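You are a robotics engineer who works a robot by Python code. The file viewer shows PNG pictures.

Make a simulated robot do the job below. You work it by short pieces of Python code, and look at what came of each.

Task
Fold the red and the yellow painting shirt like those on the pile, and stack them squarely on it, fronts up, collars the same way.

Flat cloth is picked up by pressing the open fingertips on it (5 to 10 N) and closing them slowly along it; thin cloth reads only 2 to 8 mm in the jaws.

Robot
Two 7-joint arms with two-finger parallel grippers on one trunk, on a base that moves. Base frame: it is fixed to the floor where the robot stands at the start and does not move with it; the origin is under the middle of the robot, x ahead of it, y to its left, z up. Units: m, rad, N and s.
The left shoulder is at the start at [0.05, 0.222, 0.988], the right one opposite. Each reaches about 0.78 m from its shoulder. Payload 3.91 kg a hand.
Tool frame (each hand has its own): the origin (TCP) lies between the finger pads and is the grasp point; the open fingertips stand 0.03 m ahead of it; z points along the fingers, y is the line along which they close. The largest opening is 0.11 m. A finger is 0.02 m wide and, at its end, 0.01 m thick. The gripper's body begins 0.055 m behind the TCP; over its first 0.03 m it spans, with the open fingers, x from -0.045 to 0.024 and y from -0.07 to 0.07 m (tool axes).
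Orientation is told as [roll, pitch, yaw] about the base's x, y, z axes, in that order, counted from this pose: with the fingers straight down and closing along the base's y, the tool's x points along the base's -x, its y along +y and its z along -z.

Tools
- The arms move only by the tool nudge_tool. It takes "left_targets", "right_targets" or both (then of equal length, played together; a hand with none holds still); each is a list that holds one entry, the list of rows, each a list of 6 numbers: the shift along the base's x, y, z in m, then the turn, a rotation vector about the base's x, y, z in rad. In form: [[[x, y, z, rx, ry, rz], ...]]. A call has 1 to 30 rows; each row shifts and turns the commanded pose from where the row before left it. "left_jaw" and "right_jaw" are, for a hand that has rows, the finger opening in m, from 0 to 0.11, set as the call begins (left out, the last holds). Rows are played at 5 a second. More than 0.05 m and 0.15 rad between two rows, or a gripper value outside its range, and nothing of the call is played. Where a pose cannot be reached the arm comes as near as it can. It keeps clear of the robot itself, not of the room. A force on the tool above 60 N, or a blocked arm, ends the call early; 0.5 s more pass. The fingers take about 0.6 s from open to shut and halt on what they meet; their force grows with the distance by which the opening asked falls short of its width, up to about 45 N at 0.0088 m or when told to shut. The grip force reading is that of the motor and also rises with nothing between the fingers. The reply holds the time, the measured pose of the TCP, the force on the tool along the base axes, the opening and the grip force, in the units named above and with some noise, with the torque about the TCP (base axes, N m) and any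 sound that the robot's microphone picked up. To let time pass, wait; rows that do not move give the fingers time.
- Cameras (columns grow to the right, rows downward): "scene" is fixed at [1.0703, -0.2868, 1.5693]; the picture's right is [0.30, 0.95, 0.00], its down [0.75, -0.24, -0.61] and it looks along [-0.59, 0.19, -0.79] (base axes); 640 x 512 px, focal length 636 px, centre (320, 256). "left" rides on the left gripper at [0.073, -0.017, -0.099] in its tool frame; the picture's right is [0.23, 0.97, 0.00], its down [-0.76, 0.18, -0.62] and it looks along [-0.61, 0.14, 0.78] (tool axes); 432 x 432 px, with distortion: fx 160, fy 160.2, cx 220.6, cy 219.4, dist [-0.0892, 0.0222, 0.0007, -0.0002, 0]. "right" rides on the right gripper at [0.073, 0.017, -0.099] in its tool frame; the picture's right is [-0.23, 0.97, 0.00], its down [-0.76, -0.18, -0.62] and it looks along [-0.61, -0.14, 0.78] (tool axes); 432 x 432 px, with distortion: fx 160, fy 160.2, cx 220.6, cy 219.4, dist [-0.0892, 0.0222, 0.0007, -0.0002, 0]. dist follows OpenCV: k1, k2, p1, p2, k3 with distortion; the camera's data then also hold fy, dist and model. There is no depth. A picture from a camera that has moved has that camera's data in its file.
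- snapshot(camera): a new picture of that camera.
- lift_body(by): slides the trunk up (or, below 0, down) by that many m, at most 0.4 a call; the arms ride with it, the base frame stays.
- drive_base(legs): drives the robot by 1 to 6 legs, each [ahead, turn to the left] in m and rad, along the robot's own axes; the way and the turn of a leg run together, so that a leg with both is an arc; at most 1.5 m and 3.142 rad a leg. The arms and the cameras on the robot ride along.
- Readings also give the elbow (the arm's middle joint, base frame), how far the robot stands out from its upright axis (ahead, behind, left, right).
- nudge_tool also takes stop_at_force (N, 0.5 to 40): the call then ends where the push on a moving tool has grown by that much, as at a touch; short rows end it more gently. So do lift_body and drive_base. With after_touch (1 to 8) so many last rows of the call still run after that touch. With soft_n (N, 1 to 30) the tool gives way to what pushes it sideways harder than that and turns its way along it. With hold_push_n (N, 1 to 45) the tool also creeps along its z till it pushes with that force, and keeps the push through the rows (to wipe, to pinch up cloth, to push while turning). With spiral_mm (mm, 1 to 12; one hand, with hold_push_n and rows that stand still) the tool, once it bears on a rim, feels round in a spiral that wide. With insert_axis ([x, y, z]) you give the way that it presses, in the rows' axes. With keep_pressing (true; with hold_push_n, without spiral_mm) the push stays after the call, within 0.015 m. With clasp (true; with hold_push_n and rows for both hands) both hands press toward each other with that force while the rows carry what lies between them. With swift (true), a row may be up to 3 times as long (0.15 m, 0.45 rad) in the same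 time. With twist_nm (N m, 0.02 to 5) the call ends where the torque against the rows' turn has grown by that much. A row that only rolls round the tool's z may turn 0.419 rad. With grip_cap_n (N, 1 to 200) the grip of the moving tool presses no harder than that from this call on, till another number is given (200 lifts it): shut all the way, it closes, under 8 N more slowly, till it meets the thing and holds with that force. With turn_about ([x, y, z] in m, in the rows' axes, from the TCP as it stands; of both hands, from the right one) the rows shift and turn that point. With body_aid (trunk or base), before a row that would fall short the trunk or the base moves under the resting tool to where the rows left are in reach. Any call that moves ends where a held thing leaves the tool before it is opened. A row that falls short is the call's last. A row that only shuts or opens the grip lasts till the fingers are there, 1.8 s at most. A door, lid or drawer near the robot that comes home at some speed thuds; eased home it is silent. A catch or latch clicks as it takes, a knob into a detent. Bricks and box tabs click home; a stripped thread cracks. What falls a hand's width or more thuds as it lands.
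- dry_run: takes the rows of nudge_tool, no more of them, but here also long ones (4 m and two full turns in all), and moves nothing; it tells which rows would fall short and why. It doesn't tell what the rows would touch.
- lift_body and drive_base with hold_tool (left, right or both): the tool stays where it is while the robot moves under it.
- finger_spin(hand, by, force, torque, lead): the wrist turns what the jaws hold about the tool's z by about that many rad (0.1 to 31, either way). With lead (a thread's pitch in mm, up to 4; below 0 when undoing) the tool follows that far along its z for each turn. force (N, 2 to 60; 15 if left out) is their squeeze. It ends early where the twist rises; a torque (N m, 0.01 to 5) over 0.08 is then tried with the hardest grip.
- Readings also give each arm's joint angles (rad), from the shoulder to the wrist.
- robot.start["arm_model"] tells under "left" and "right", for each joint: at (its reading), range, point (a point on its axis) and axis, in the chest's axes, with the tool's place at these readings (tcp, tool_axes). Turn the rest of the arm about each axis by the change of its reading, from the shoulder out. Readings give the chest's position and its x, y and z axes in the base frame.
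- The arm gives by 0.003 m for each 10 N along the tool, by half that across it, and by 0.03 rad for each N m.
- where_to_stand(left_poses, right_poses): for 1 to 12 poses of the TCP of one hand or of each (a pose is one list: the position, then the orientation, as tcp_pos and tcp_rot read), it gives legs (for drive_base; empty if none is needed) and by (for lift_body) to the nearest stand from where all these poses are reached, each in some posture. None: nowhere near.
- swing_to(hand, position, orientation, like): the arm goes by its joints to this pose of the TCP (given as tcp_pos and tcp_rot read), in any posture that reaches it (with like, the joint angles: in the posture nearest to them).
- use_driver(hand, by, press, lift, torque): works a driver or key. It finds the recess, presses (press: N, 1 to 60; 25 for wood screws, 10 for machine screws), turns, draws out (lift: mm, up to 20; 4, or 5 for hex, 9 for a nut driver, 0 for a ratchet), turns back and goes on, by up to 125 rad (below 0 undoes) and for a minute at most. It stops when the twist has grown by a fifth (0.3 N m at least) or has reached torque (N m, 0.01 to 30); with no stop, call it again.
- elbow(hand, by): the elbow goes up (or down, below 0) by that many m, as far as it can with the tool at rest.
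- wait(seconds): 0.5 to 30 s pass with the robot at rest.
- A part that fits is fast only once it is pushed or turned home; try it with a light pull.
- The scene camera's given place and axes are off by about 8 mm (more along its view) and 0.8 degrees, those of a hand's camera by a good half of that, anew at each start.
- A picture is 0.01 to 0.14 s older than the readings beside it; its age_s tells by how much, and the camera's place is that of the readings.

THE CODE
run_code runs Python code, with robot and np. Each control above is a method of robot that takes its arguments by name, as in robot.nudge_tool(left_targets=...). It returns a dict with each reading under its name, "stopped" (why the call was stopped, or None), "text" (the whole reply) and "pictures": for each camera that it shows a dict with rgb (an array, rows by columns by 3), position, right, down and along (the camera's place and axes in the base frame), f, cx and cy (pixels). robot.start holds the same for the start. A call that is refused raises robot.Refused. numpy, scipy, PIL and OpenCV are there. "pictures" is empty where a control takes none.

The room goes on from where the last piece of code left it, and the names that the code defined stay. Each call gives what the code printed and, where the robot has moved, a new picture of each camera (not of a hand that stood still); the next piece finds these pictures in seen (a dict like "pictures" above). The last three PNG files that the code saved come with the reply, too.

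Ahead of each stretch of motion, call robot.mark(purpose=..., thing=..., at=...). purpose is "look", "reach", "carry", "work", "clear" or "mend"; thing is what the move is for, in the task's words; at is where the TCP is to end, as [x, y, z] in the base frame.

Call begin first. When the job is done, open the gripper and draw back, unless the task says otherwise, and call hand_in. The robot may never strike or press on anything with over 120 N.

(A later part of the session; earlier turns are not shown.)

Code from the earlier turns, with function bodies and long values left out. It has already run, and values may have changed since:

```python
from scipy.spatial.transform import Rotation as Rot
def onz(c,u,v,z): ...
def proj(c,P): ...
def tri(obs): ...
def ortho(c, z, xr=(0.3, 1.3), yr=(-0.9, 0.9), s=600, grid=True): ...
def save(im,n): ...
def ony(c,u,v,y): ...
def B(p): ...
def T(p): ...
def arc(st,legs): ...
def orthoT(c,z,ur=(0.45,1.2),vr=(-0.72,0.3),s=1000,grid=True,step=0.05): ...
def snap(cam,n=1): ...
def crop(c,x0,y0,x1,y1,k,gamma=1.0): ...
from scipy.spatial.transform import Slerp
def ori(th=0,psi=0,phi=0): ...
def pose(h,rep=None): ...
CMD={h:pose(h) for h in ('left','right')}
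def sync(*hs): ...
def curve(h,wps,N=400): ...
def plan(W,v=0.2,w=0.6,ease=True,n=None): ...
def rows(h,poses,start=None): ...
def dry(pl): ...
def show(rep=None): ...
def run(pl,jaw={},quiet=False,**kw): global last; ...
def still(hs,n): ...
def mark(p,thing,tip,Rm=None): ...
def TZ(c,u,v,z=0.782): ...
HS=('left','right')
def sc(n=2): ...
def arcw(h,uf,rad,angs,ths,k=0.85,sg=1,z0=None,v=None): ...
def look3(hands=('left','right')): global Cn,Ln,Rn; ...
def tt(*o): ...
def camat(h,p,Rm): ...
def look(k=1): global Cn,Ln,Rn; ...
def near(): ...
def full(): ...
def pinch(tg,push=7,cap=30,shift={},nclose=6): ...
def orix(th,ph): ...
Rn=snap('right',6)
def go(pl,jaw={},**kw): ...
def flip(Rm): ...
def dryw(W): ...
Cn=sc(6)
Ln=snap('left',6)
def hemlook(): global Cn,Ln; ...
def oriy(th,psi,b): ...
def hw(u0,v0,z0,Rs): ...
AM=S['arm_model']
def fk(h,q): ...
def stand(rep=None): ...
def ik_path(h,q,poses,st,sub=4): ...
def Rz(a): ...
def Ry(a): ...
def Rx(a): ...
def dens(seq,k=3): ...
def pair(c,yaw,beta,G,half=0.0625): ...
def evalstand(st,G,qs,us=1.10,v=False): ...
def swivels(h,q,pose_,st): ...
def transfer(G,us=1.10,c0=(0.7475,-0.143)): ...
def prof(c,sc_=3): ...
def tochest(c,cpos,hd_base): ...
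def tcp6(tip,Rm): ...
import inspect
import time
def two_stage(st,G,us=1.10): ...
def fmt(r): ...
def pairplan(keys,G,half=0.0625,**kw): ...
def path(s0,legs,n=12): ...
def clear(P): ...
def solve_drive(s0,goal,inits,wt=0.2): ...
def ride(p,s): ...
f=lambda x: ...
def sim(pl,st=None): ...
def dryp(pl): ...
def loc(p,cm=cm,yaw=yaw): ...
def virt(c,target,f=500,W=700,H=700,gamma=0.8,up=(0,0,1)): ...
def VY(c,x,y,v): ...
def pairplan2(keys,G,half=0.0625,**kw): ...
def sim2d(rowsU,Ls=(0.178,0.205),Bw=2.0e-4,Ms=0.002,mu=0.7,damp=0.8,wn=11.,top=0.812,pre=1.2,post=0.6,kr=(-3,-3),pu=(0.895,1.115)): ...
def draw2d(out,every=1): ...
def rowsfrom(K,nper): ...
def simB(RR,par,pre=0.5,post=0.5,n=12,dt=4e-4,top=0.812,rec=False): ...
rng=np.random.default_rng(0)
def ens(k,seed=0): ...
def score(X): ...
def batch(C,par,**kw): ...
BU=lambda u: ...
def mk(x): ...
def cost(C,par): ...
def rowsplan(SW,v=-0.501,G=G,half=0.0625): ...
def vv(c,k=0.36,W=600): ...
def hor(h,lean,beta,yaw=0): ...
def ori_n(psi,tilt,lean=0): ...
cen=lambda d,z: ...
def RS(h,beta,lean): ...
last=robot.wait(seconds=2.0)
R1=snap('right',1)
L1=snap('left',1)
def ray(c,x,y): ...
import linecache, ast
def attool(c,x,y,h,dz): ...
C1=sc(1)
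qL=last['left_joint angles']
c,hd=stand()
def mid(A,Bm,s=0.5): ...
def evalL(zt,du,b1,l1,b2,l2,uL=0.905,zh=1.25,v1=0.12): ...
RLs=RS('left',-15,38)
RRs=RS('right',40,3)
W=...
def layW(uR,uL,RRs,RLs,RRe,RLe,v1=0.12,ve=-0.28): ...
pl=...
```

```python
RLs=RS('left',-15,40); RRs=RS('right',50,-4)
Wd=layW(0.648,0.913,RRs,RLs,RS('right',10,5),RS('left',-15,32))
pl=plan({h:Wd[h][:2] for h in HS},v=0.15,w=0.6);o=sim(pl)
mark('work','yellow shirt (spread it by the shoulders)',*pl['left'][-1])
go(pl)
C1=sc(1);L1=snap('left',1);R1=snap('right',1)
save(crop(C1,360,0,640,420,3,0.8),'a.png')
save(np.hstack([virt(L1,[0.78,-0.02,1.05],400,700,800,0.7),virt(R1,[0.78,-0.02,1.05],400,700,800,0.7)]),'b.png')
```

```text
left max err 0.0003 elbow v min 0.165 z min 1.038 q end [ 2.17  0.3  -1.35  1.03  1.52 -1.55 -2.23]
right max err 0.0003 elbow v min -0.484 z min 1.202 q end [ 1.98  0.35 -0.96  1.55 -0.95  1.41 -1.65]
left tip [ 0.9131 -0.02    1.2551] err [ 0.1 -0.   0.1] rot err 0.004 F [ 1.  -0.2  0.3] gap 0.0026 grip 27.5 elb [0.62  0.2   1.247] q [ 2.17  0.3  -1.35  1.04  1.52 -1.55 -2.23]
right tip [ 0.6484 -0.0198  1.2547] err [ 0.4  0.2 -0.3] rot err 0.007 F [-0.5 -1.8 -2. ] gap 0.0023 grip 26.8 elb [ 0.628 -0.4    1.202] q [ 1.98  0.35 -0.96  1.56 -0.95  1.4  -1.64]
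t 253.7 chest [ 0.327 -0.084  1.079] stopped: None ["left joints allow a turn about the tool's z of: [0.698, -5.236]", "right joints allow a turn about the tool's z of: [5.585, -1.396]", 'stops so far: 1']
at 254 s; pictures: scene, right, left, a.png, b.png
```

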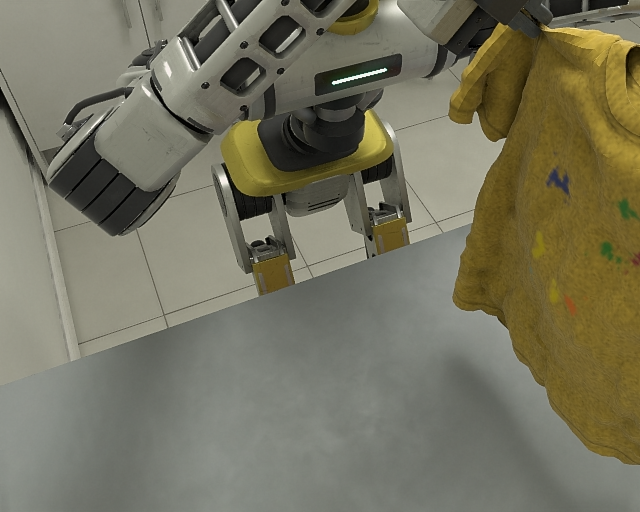

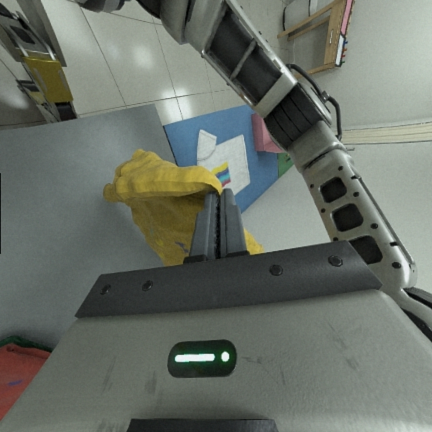

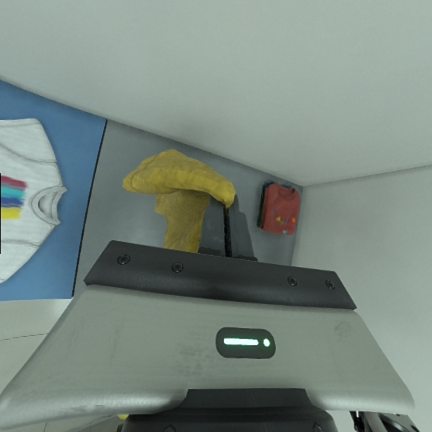

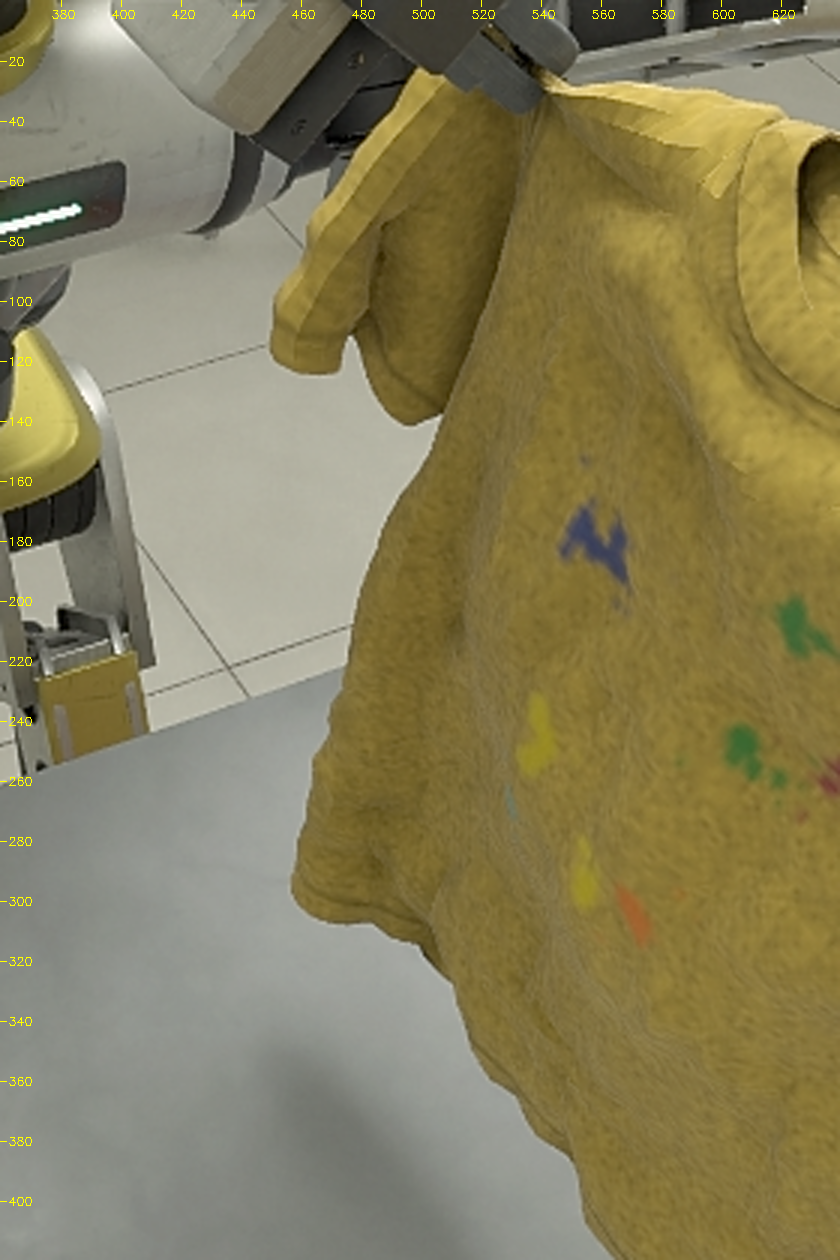

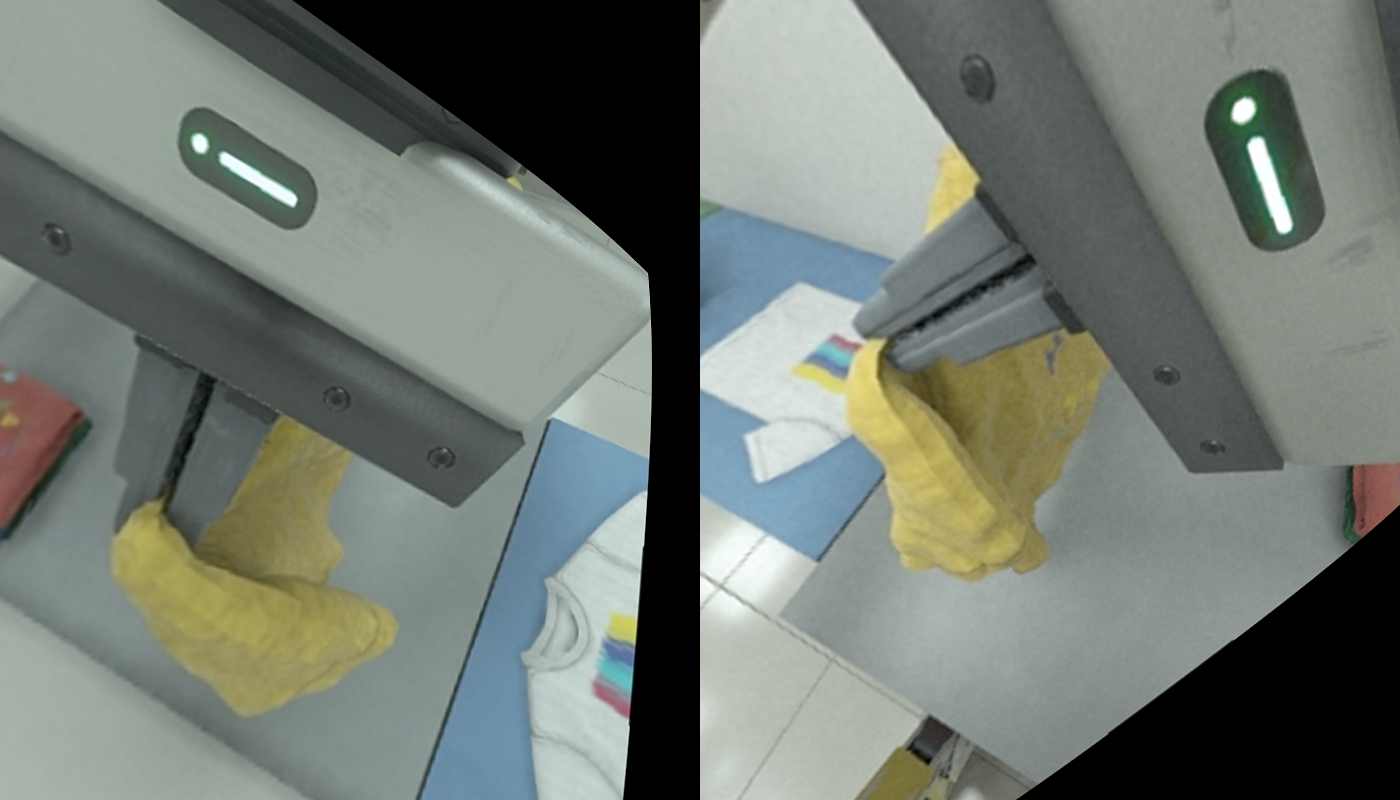

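```python
srcB=inspect.getsource(simB).replace('def simB','def simL').replace("gz=np.where((x>0.895)&(x<1.125),f32(top),f32(0.784))","gz=f32(0.784)").replace("vx[(x>1.165)&(vx>0)]=0","pass").replace("np.radians([-45,-5])","np.radians([0,0])").replace("EA=g*0.2*110","EA=g*0.4*110")
exec(srcB)
def ensL(k,seed=0):
    r=np.random.default_rng(seed);U=lambda a,b:a+(b-a)*(r.permutation(k)+.5)/k
    L=U(0.39,0.42)
    return dict(Lh=L,Lc=L-0.005,Bw=np.exp(U(np.log(1e-5),np.log(1.5e-4))),Ms=U(0.0004,0.002),mu=U(0.3,0.8),damp=U(0.5,3.5),kr=U(-2,2),wn=U(9,22))
def runL(C,par,rec=False):
    m=max(len(c) for c in C);C=[list(c)+[c[-1]]*(m-len(c)) for c in C];k=len(par['mu'])
    RR=np.repeat(np.array([[(v,z,0) for v,z in c] for c in C],float),k,0);P={a:np.tile(v,len(C)) for a,v in par.items()}
    X,o=simL(RR,P,n=22,rec=rec); ex=np.diff(X[...,0]);l=np.linalg.norm(np.diff(X,axis=2),axis=-1)
    mx=np.max([Y[...,0].max((1,2)) for t,Y in o],0) if rec else None
    return (l-ex)[:,:,1:].sum(2).max(1).reshape(-1,k),X[:,0,-1,0].reshape(-1,k),mx,o
end_=[(-0.235,0.815),(-0.26,0.80),(-0.275,0.795)]
CL=[[(-0.02,1.255),(0.04,1.255),(0.10,1.25),(0.15,1.24),(0.12,1.17),(0.05,1.08),(-0.03,0.99),(-0.11,0.91),(-0.185,0.85)]+end_,
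    [(-0.02,1.255),(0.05,1.255),(0.12,1.25),(0.16,1.23),(0.11,1.14),(0.03,1.04),(-0.05,0.95),(-0.13,0.88),(-0.195,0.84)]+end_,
    [(-0.02,1.255),(0.06,1.255),(0.14,1.25),(0.14,1.2),(0.08,1.10),(0.0,1.0),(-0.08,0.92),(-0.15,0.865),(-0.2,0.835)]+end_,
    [(-0.02,1.255),(0.02,1.255),(0.07,1.255),(0.12,1.25),(0.16,1.24),(0.15,1.19),(0.10,1.13),(0.04,1.06),(-0.03,0.99),(-0.11,0.91),(-0.185,0.85)]+end_]
sl,tipv,mx,o=runL(CL,ensL(16),True)
print((sl*1000).round());print(tipv.round(2));print(mx.reshape(4,-1).round(2))
```

```text
[[  1.   1.   1.  65.   1.   1.   1.   1.   1.  79.   1.  78.  40.  78.   1.  80.]
 [  1.   1.   1.  63.   1.   1.   1.   1.   1.  79.   1.  78.  40.  78.   1. 120.]
 [  1.   1.   1.  78.   1.   1.   1.   1.  46.  79.   1. 117.  79. 116.   1. 160.]
 [  1.   1.   1.   1.   1.   1.   1.   2.   1.  79.   1.   1.   1.  78.   1.  80.]]
[[ 0.12  0.14  0.12  0.07  0.12  0.12  0.13  0.13  0.14  0.06  0.13  0.05  0.1   0.05  0.12  0.07]
 [ 0.12  0.14  0.12  0.07  0.12  0.12  0.13  0.13  0.14  0.06  0.13  0.05  0.1   0.05  0.12  0.03]
 [ 0.12  0.14  0.12  0.06  0.11  0.12  0.13  0.13  0.1   0.06  0.13  0.01  0.06  0.01  0.12 -0.01]
 [ 0.12  0.14  0.12  0.13  0.12  0.12  0.13  0.12  0.14  0.06  0.13  0.13  0.14  0.05  0.12  0.07]]
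[[0.23 0.28 0.27 0.24 0.25 0.28 0.26 0.27 0.22 0.23 0.26 0.24 0.28 0.24 0.24 0.25]
 [0.25 0.3  0.28 0.25 0.28 0.32 0.28 0.28 0.23 0.24 0.28 0.24 0.29 0.25 0.25 0.25]
 [0.24 0.28 0.29 0.25 0.24 0.31 0.27 0.28 0.22 0.23 0.28 0.24 0.27 0.24 0.24 0.24]
 [0.23 0.25 0.23 0.25 0.24 0.25 0.25 0.24 0.24 0.25 0.24 0.25 0.27 0.25 0.24 0.26]]
at 254 s; pictures: none, as the robot has not moved
```

```python
def mkL(x): return [(-0.02,1.255),(0.02,1.255),(0.07,1.255)]+[(x[2*i],x[2*i+1]) for i in range(8)]+end_
mu_=np.array([0.125,1.255,0.17,1.245,0.14,1.21,0.08,1.16,0.01,1.09,-0.06,1.01,-0.13,0.925,-0.19,0.855]);sg=np.full(16,0.015)
lo_=np.tile([-0.25,0.82],8);hi_=np.tile([0.175,1.265],8)
t0=time.time()
for it in range(4):
    xs=np.clip(mu_+sg*rng.standard_normal((20,16)),lo_,hi_);xs[0]=mu_;C=[mkL(x) for x in xs]
    sl,tipv,mx,o=runL(C,ensL(16,it+1),True)
    c=sl.mean(1)+np.maximum(mx.reshape(len(C),-1)-0.28,0).mean(1)+np.array([0.15*np.sum(np.diff(np.array(r),axis=0)**2)+0.3*np.sum(np.diff(np.array(r),2,axis=0)**2) for r in C])
    e=xs[np.argsort(c)[:5]];mu_=e.mean(0);sg=0.5*sg+0.5*e.std(0);print(it,c[0].round(4),np.sort(c)[:3].round(4),round(time.time()-t0))
print(np.array(mkL(mu_)).round(3).tolist())
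sl,tipv,mx,o=runL([mkL(mu_)],ensL(40,77),True);print((sl*1000).round(),tipv.round(2),mx.round(2))
```

```text
0 0.0136 [0.0136 0.0165 0.0196] 8
1 0.0136 [0.0136 0.015  0.0152] 17
2 0.0135 [0.0135 0.0139 0.0154] 25
3 0.0134 [0.0134 0.0144 0.0153] 34
[[-0.02, 1.255], [0.02, 1.255], [0.07, 1.255], [0.123, 1.252], [0.155, 1.244], [0.125, 1.209], [0.069, 1.15], [0.016, 1.087], [-0.052, 1.012], [-0.131, 0.939], [-0.199, 0.857], [-0.235, 0.815], [-0.26, 0.8], [-0.275, 0.795]]
[[1. 1. 1. 1. 1. 1. 1. 1. 1. 1. 1. 1. 1. 1. 1. 1. 1. 1. 1. 1. 1. 1. 1. 1. 1. 1. 1. 1. 1. 1. 1. 1. 1. 1. 1. 1. 1. 1. 1. 1.]] [[0.12 0.12 0.14 0.14 0.13 0.12 0.12 0.14 0.12 0.13 0.14 0.15 0.12 0.14 0.12 0.13 0.14 0.12 0.12 0.12 0.12 0.14 0.13 0.13 0.14 0.13 0.14 0.12 0.13 0.13 0.12 0.14 0.13 0.13 0.14 0.12 0.12 0.13 0.14
  0.14]] [0.22 0.21 0.22 0.24 0.21 0.24 0.21 0.23 0.22 0.21 0.22 0.24 0.23 0.23 0.21 0.24 0.2  0.21 0.21 0.25 0.24 0.24 0.23 0.23 0.25 0.22 0.22 0.24 0.22 0.22 0.23 0.22 0.22 0.2  0.22 0.22 0.23 0.21 0.23
 0.23]
at 254 s; pictures: none, as the robot has not moved
```

```python
rl=np.array(mkL(mu_))[1:]; rl[-1]=[-0.272,0.797]; n=len(rl)
RLe=RS('left',-16,33); RRe=RS('right',-8,10)
sR=np.r_[0,0,0,0,np.linspace(0,1,n-3)[1:]**1.2]; sL=np.r_[np.zeros(4),np.linspace(0,1,n-3)[1:]]
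uu=np.minimum(1,np.arange(1,n+1)/4)
pl={'left':[(np.array([0.913+0.004*w_,v,z]),mid(RLs,RLe,s)) for (v,z),s,w_ in zip(rl,sL,uu)],
    'right':[(np.array([0.648-0.003*w_,v,z]),mid(RRs,RRe,s)) for (v,z),s,w_ in zip(rl,sR,uu)]}
dn={h:dens([CMD[h]]+pl[h],2)[1:] for h in HS}
o=sim(dn); t_=dryp(dn); print(t_)
for h in HS:
    Q=np.array([last[h+'_joint angles']]+[x[0] for x in o[h]][1::2]);print(h,np.abs(np.diff(Q,axis=0)).max(1).round(2)*5)
if 'every row is in reach' in t_:
    mark('carry','yellow shirt (lay it out flat, back up)',*pl['left'][-1])
    run(pl,swift=True)
    look(); save(orthoT(Cn,0.783,(0.48,1.08),(-0.42,0.27),1500),'a.png')
    save(np.hstack([crop(Ln,0,60,432,270,2,0.7),crop(Rn,0,60,432,270,2,0.7)]),'b.png')
```

```text
left max err 0.0003 elbow v min 0.023 z min 1.026 q end [ 1.39 -0.3  -1.7   0.77  1.01 -0.95 -1.75]
right max err 0.0002 elbow v min -0.542 z min 1.067 q end [ 1.54  0.85 -1.84  2.39 -1.97  1.52 -1.6 ]
every row is in reach
left [0.5  0.55 0.5  0.35 0.7  0.95 0.85 0.95 1.1  1.2  1.   0.85 0.45]
right [0.55 0.7  0.75 0.45 0.85 1.4  1.15 1.2  1.15 1.2  0.9  0.5  0.6 ]
left tip [ 0.917  -0.2733  0.7968] err [ 0.  -1.3 -0.2] rot err 0.003 F [-0.7  0.7  0.2] gap 0.0026 grip 27.2 elb [0.652 0.022 1.026] q [ 1.39 -0.31 -1.7   0.76  1.02 -0.94 -1.75]
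right tip [ 0.6448 -0.2723  0.7969] err [-0.2 -0.3 -0.1] rot err 0.007 F [ 0.9  1.8 -0.4] gap 0.0023 grip 26.9 elb [ 0.578 -0.524  1.069] q [ 1.55  0.86 -1.85  2.4  -1.98  1.52 -1.59]
t 258.7 chest [ 0.327 -0.084  1.078] stopped: None ["left joints allow a turn about the tool's z of: [1.222, -4.538]", "right joints allow a turn about the tool's z of: [4.887, -1.571]", 'stops so far: 1']
at 259 s; pictures: scene, right, left, a.png, b.png
```

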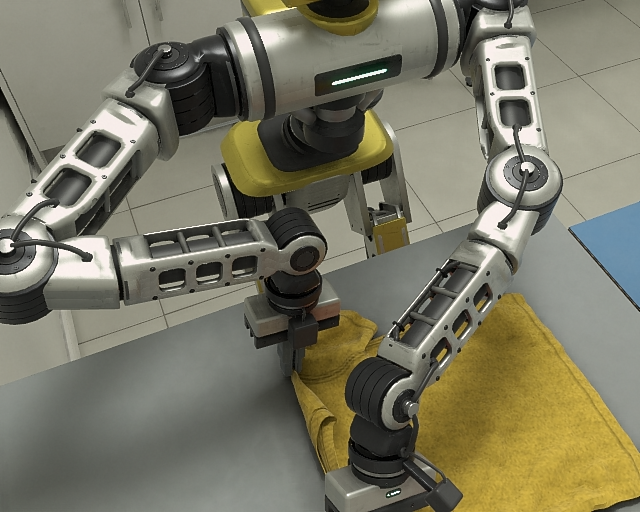

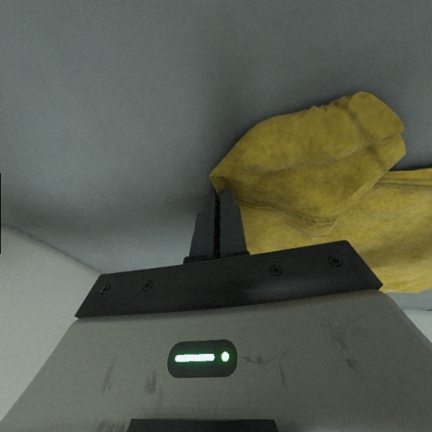

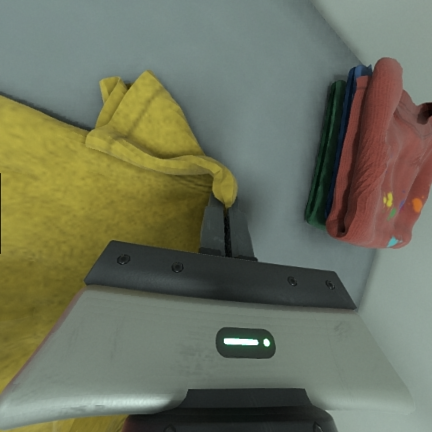

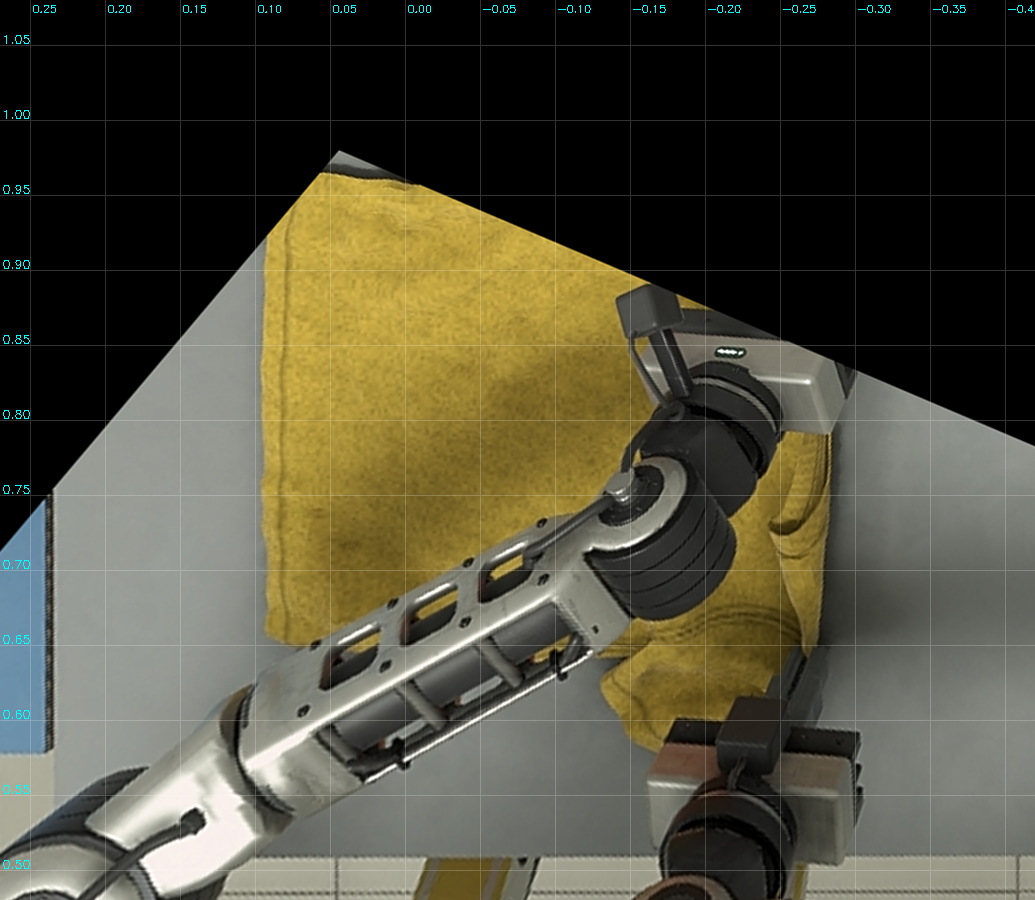

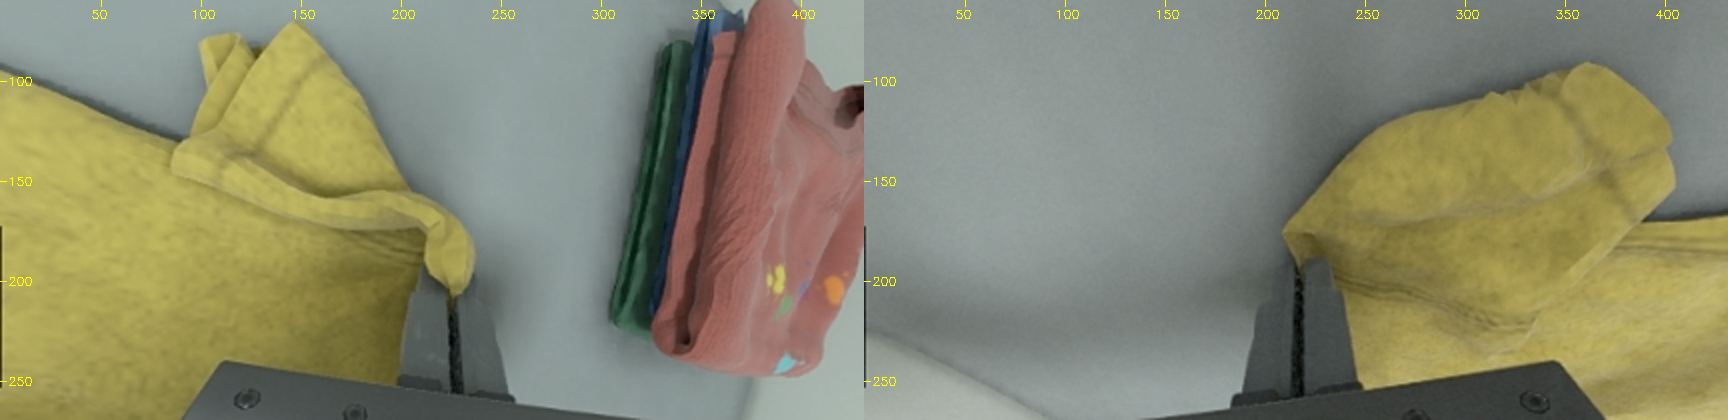

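```python
save(crop(Cn,260,300,400,512,6,0.7),'a.png')
save(np.hstack([orthoT(Ln,0.787,(0.85,1.1),(-0.33,0.0),2400,step=0.025),orthoT(Rn,0.787,(0.52,0.77),(-0.33,0.0),2400,step=0.025)]),'b.png')
```

```text
at 259 s; pictures: a.png, b.png
```

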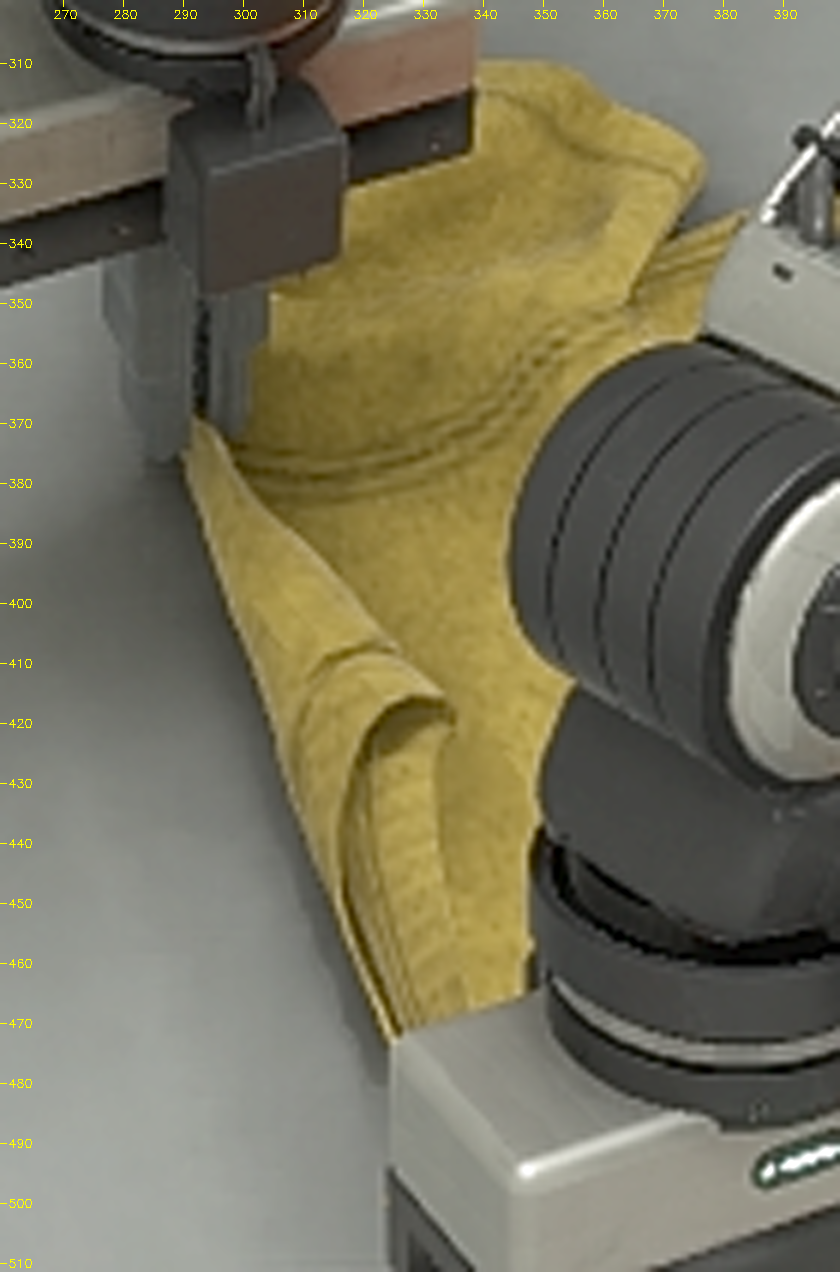

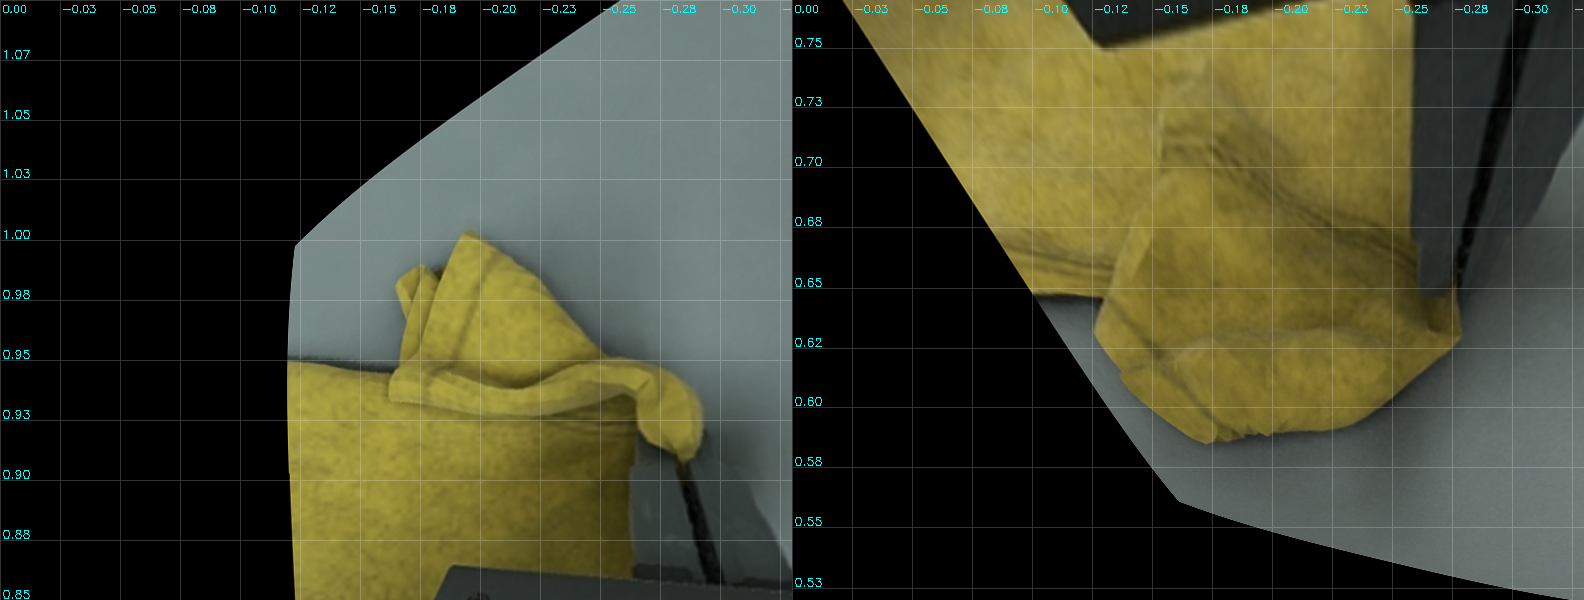

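```python
W={'left':[([0.909,-0.277,0.792],RS('left',-12,30))],'right':[([0.652,-0.280,0.795],RS('right',40,8))]}
pl=plan(W,v=0.05,w=0.7);o=sim(pl)
mark('clear','yellow shirt',[0.90,-0.27,0.88],RS('left',-15,30))
go(pl,quiet=True)
W={'left':[([0.909,-0.285,0.791],RS('left',-14,30)),([0.909,-0.305,0.795],RS('left',-20,31)),([0.905,-0.30,0.84],RS('left',-20,31)),([0.91,-0.10,0.93],hor('left',0,30,-60))],
   'right':[([0.652,-0.290,0.795],RS('right',32,8)),([0.655,-0.312,0.797],RS('right',18,8)),([0.67,-0.32,0.84],RS('right',8,10)),([0.72,-0.31,0.90],ori(15,-25))]}
pl=plan(W,v=0.16,w=0.7);o=sim(pl)
go(pl,jaw={'left':0.02,'right':0.02})
look(); save(orthoT(Cn,0.783,(0.48,1.08),(-0.42,0.27),1500),'a.png')
save(np.hstack([orthoT(c,0.787,(0.55,1.08),(-0.38,0.15),1700) for c in (Ln,Rn)]),'b.png')
```

```text
left max err 0.0001 elbow v min -0.0 z min 1.026 q end [ 1.39 -0.39 -1.69  0.63  1.08 -1.   -1.87]
right max err 0.0 elbow v min -0.602 z min 1.062 q end [ 1.37  1.45 -1.82  2.22 -1.3   0.69 -2.63]
left max err 0.0018 elbow v min -0.003 z min 1.014 q end [ 1.43  0.31 -1.18  1.27  1.4  -1.33 -1.7 ]
right max err 0.0002 elbow v min -0.601 z min 1.062 q end [ 1.73  0.98 -1.62  2.21 -1.71  1.6  -1.51]
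left tip [ 0.9103 -0.1002  0.9298] err [ 0.3 -0.2 -0.2] rot err 0.003 F [0.6 1.8 0.7] gap 0.0195 grip 0.1 elb [0.67  0.199 1.034] q [ 1.38  0.29 -1.11  1.27  1.34 -1.38 -1.71]
right tip [ 0.7205 -0.3101  0.8999] err [ 0.5 -0.1 -0.1] rot err 0.006 F [-2.3  0.1 -0.7] gap 0.0203 grip 0.0 elb [ 0.546 -0.547  1.113] q [ 1.76  0.98 -1.66  2.22 -1.71  1.58 -1.5 ]
t 264.1 chest [ 0.327 -0.084  1.08 ] stopped: None ["left joints allow a turn about the tool's z of: [1.222, -5.236]", "right joints allow a turn about the tool's z of: [4.538, -1.396]", 'stops so far: 1']
at 264 s; pictures: scene, right, left, a.png, b.png
```

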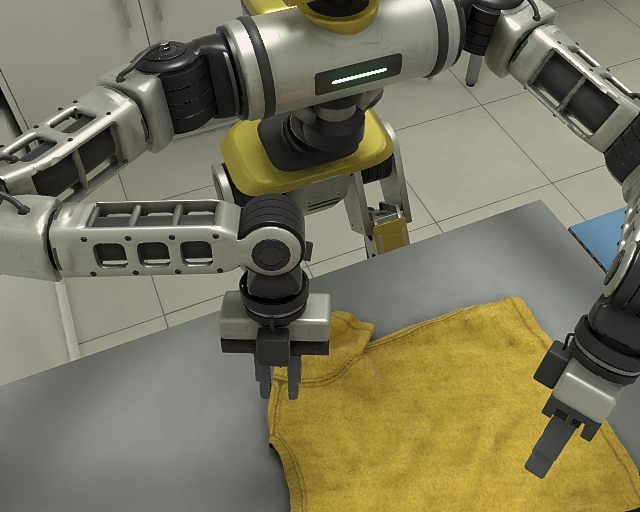

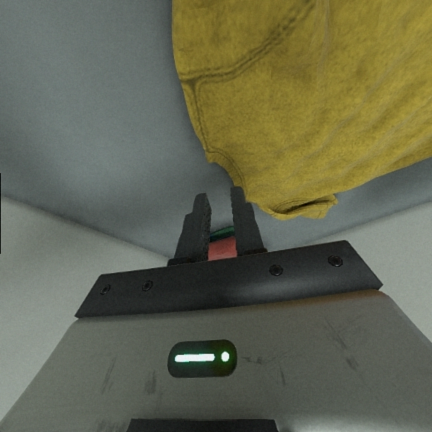

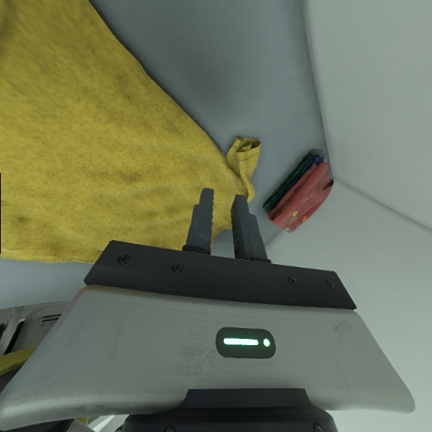

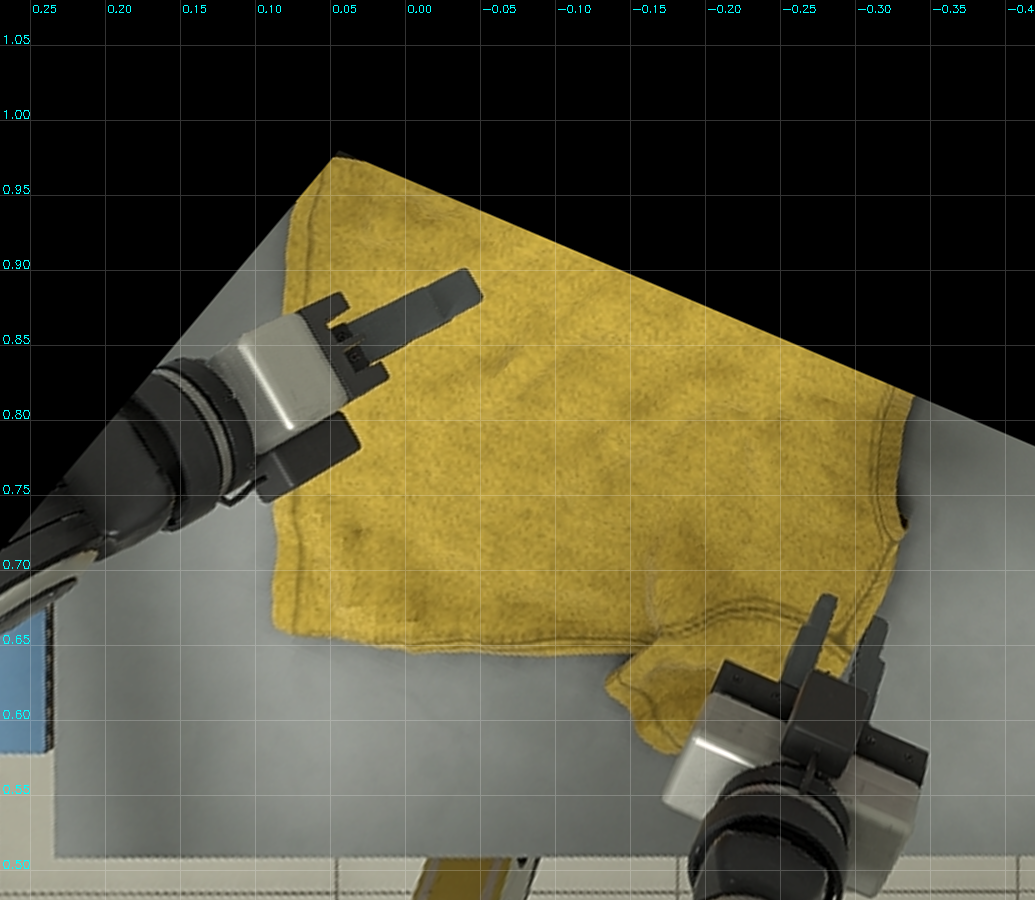

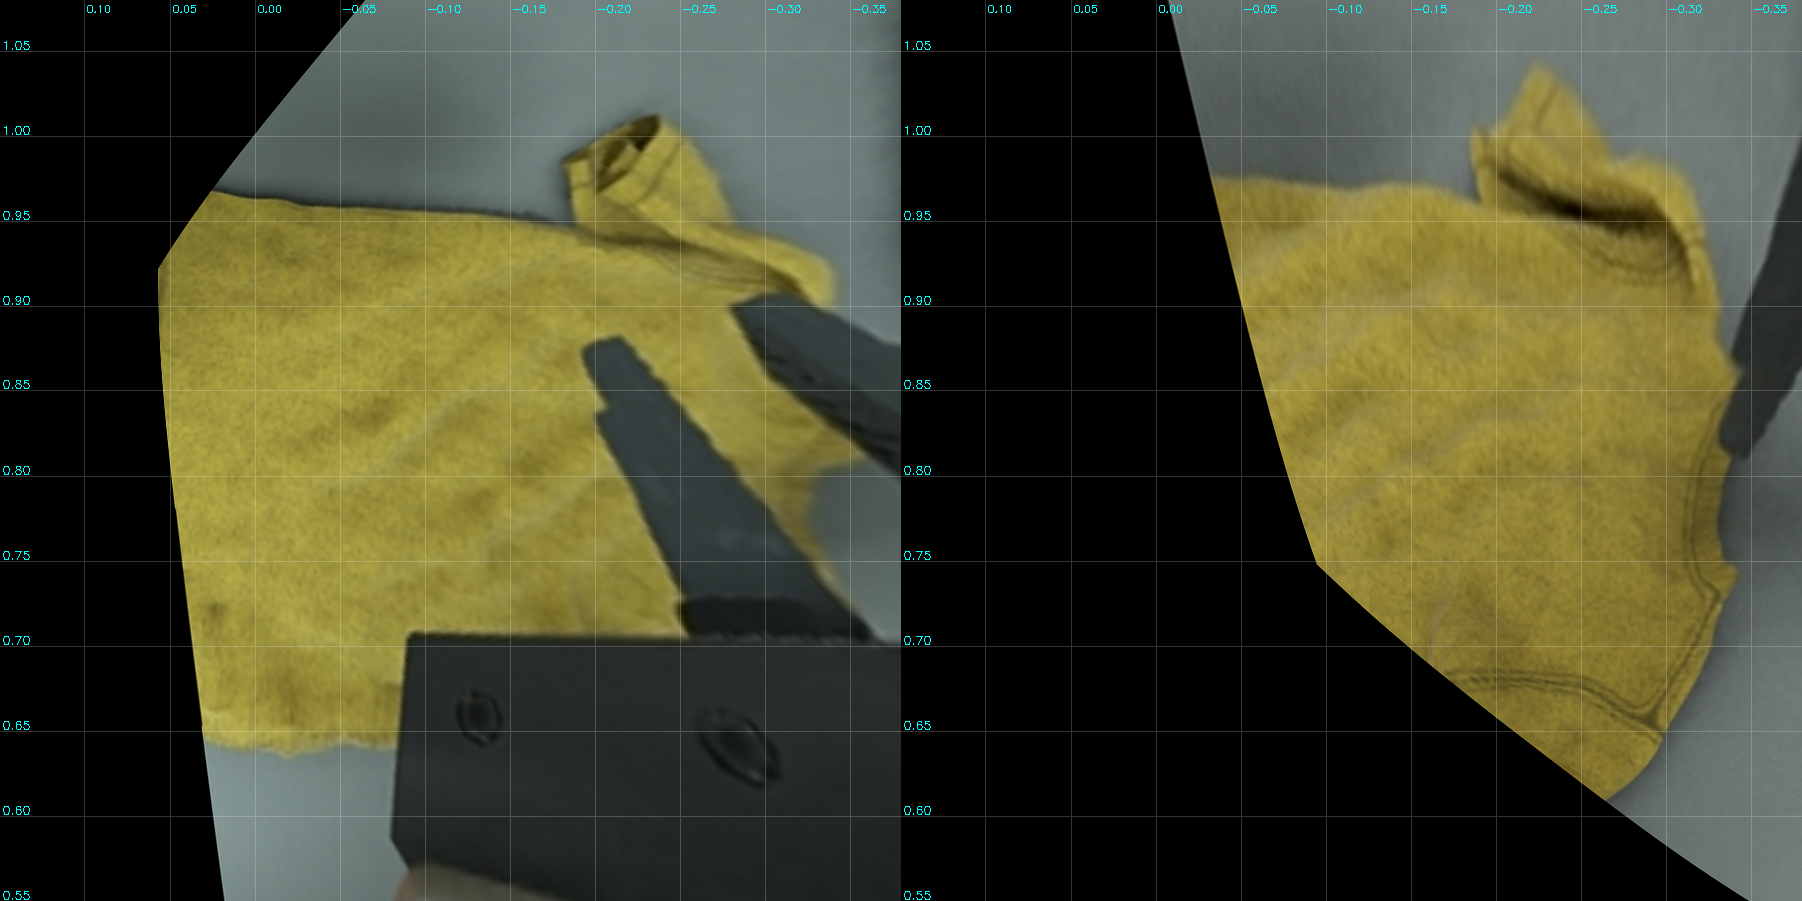

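```python
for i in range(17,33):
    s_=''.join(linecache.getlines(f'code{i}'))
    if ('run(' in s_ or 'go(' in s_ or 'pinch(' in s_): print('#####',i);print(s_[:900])
L3=snap('left',5);R3=snap('right',5)
save(np.hstack([crop(L3,205,120,285,220,9,0.7),crop(R3,240,160,350,260,9,0.7)]),'a.png')
```

```text
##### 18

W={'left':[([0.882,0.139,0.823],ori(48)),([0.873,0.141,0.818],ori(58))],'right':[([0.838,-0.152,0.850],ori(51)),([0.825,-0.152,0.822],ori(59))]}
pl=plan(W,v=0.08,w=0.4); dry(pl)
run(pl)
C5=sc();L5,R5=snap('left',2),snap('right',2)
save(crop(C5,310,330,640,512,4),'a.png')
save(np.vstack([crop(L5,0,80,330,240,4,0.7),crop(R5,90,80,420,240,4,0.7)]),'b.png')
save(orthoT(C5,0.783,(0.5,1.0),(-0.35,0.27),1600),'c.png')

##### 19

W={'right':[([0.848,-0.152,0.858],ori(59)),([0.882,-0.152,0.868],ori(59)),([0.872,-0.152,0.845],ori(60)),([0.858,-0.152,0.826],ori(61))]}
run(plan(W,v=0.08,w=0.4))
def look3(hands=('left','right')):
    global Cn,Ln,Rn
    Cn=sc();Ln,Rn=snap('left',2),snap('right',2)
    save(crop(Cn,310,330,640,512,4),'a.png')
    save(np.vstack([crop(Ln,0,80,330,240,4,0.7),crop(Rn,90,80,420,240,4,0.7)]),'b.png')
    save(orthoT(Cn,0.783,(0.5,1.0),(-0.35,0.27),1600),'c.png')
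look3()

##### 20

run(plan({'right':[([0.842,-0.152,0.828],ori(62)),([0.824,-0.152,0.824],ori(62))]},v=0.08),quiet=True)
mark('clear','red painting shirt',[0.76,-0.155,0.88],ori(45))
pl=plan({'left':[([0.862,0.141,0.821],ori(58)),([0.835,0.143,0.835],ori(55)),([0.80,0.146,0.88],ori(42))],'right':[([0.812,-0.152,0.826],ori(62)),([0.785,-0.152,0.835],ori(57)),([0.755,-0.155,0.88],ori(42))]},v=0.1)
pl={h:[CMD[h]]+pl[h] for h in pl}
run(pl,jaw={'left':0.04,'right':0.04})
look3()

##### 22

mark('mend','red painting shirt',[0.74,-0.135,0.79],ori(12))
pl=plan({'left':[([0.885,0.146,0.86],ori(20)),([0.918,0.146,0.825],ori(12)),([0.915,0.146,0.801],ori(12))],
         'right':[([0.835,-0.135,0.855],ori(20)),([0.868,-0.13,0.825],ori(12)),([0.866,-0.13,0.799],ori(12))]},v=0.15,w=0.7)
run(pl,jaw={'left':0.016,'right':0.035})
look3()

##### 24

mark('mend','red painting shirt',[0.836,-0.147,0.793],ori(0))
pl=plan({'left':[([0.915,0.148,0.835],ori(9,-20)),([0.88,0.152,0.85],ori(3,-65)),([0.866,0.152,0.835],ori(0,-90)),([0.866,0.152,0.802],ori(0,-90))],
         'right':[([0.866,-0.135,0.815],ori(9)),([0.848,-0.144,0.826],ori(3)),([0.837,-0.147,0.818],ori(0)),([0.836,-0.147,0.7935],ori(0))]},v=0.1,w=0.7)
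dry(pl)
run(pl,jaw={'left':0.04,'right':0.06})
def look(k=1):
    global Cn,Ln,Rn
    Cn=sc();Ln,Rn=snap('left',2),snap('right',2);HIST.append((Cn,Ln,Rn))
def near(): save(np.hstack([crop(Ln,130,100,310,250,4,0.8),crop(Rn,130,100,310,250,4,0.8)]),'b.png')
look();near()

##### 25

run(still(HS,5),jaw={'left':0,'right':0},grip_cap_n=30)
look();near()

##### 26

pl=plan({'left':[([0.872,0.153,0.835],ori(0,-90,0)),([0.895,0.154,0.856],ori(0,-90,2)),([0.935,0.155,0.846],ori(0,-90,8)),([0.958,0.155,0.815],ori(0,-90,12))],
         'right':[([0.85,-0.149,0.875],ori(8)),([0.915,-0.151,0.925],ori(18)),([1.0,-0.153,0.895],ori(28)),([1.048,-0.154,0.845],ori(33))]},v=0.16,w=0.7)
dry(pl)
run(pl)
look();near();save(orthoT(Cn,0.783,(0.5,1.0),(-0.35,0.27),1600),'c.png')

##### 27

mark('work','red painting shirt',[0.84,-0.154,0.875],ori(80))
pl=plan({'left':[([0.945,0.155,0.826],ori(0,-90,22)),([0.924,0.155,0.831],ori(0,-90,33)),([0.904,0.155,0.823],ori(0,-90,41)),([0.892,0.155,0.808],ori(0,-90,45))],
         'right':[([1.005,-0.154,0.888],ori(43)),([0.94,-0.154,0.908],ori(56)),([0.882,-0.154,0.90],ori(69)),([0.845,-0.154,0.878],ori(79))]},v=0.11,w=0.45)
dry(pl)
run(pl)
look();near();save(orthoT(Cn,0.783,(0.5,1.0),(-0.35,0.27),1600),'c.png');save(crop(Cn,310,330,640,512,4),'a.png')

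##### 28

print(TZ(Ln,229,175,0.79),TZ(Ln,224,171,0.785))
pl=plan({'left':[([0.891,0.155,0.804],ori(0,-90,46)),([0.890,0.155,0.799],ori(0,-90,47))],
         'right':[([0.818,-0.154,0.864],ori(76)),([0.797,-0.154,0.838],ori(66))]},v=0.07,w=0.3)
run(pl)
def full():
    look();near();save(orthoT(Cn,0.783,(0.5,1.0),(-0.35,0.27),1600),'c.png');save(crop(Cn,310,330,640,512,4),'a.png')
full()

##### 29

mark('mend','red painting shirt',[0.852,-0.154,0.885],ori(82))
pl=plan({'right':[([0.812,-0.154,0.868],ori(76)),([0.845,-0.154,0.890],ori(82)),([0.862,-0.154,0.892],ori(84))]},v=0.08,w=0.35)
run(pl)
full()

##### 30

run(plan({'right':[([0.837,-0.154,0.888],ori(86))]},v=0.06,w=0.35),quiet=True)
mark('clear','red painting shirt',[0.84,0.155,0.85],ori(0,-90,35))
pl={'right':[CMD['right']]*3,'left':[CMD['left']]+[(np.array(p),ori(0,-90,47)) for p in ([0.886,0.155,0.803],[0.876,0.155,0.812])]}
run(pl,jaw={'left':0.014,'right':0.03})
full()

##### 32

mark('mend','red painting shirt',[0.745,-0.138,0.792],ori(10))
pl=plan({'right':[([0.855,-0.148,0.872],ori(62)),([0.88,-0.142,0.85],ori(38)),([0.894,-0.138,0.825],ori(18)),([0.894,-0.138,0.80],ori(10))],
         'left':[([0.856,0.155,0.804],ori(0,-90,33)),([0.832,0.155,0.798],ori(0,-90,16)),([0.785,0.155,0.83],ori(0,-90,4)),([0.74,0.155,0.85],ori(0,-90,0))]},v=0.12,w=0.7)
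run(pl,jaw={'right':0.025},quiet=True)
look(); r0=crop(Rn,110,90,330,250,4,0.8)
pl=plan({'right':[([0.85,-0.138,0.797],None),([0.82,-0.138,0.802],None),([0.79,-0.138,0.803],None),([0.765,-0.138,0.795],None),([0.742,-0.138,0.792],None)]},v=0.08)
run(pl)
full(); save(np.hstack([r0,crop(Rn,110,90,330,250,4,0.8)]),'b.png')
at 264 s; pictures: a.png
```

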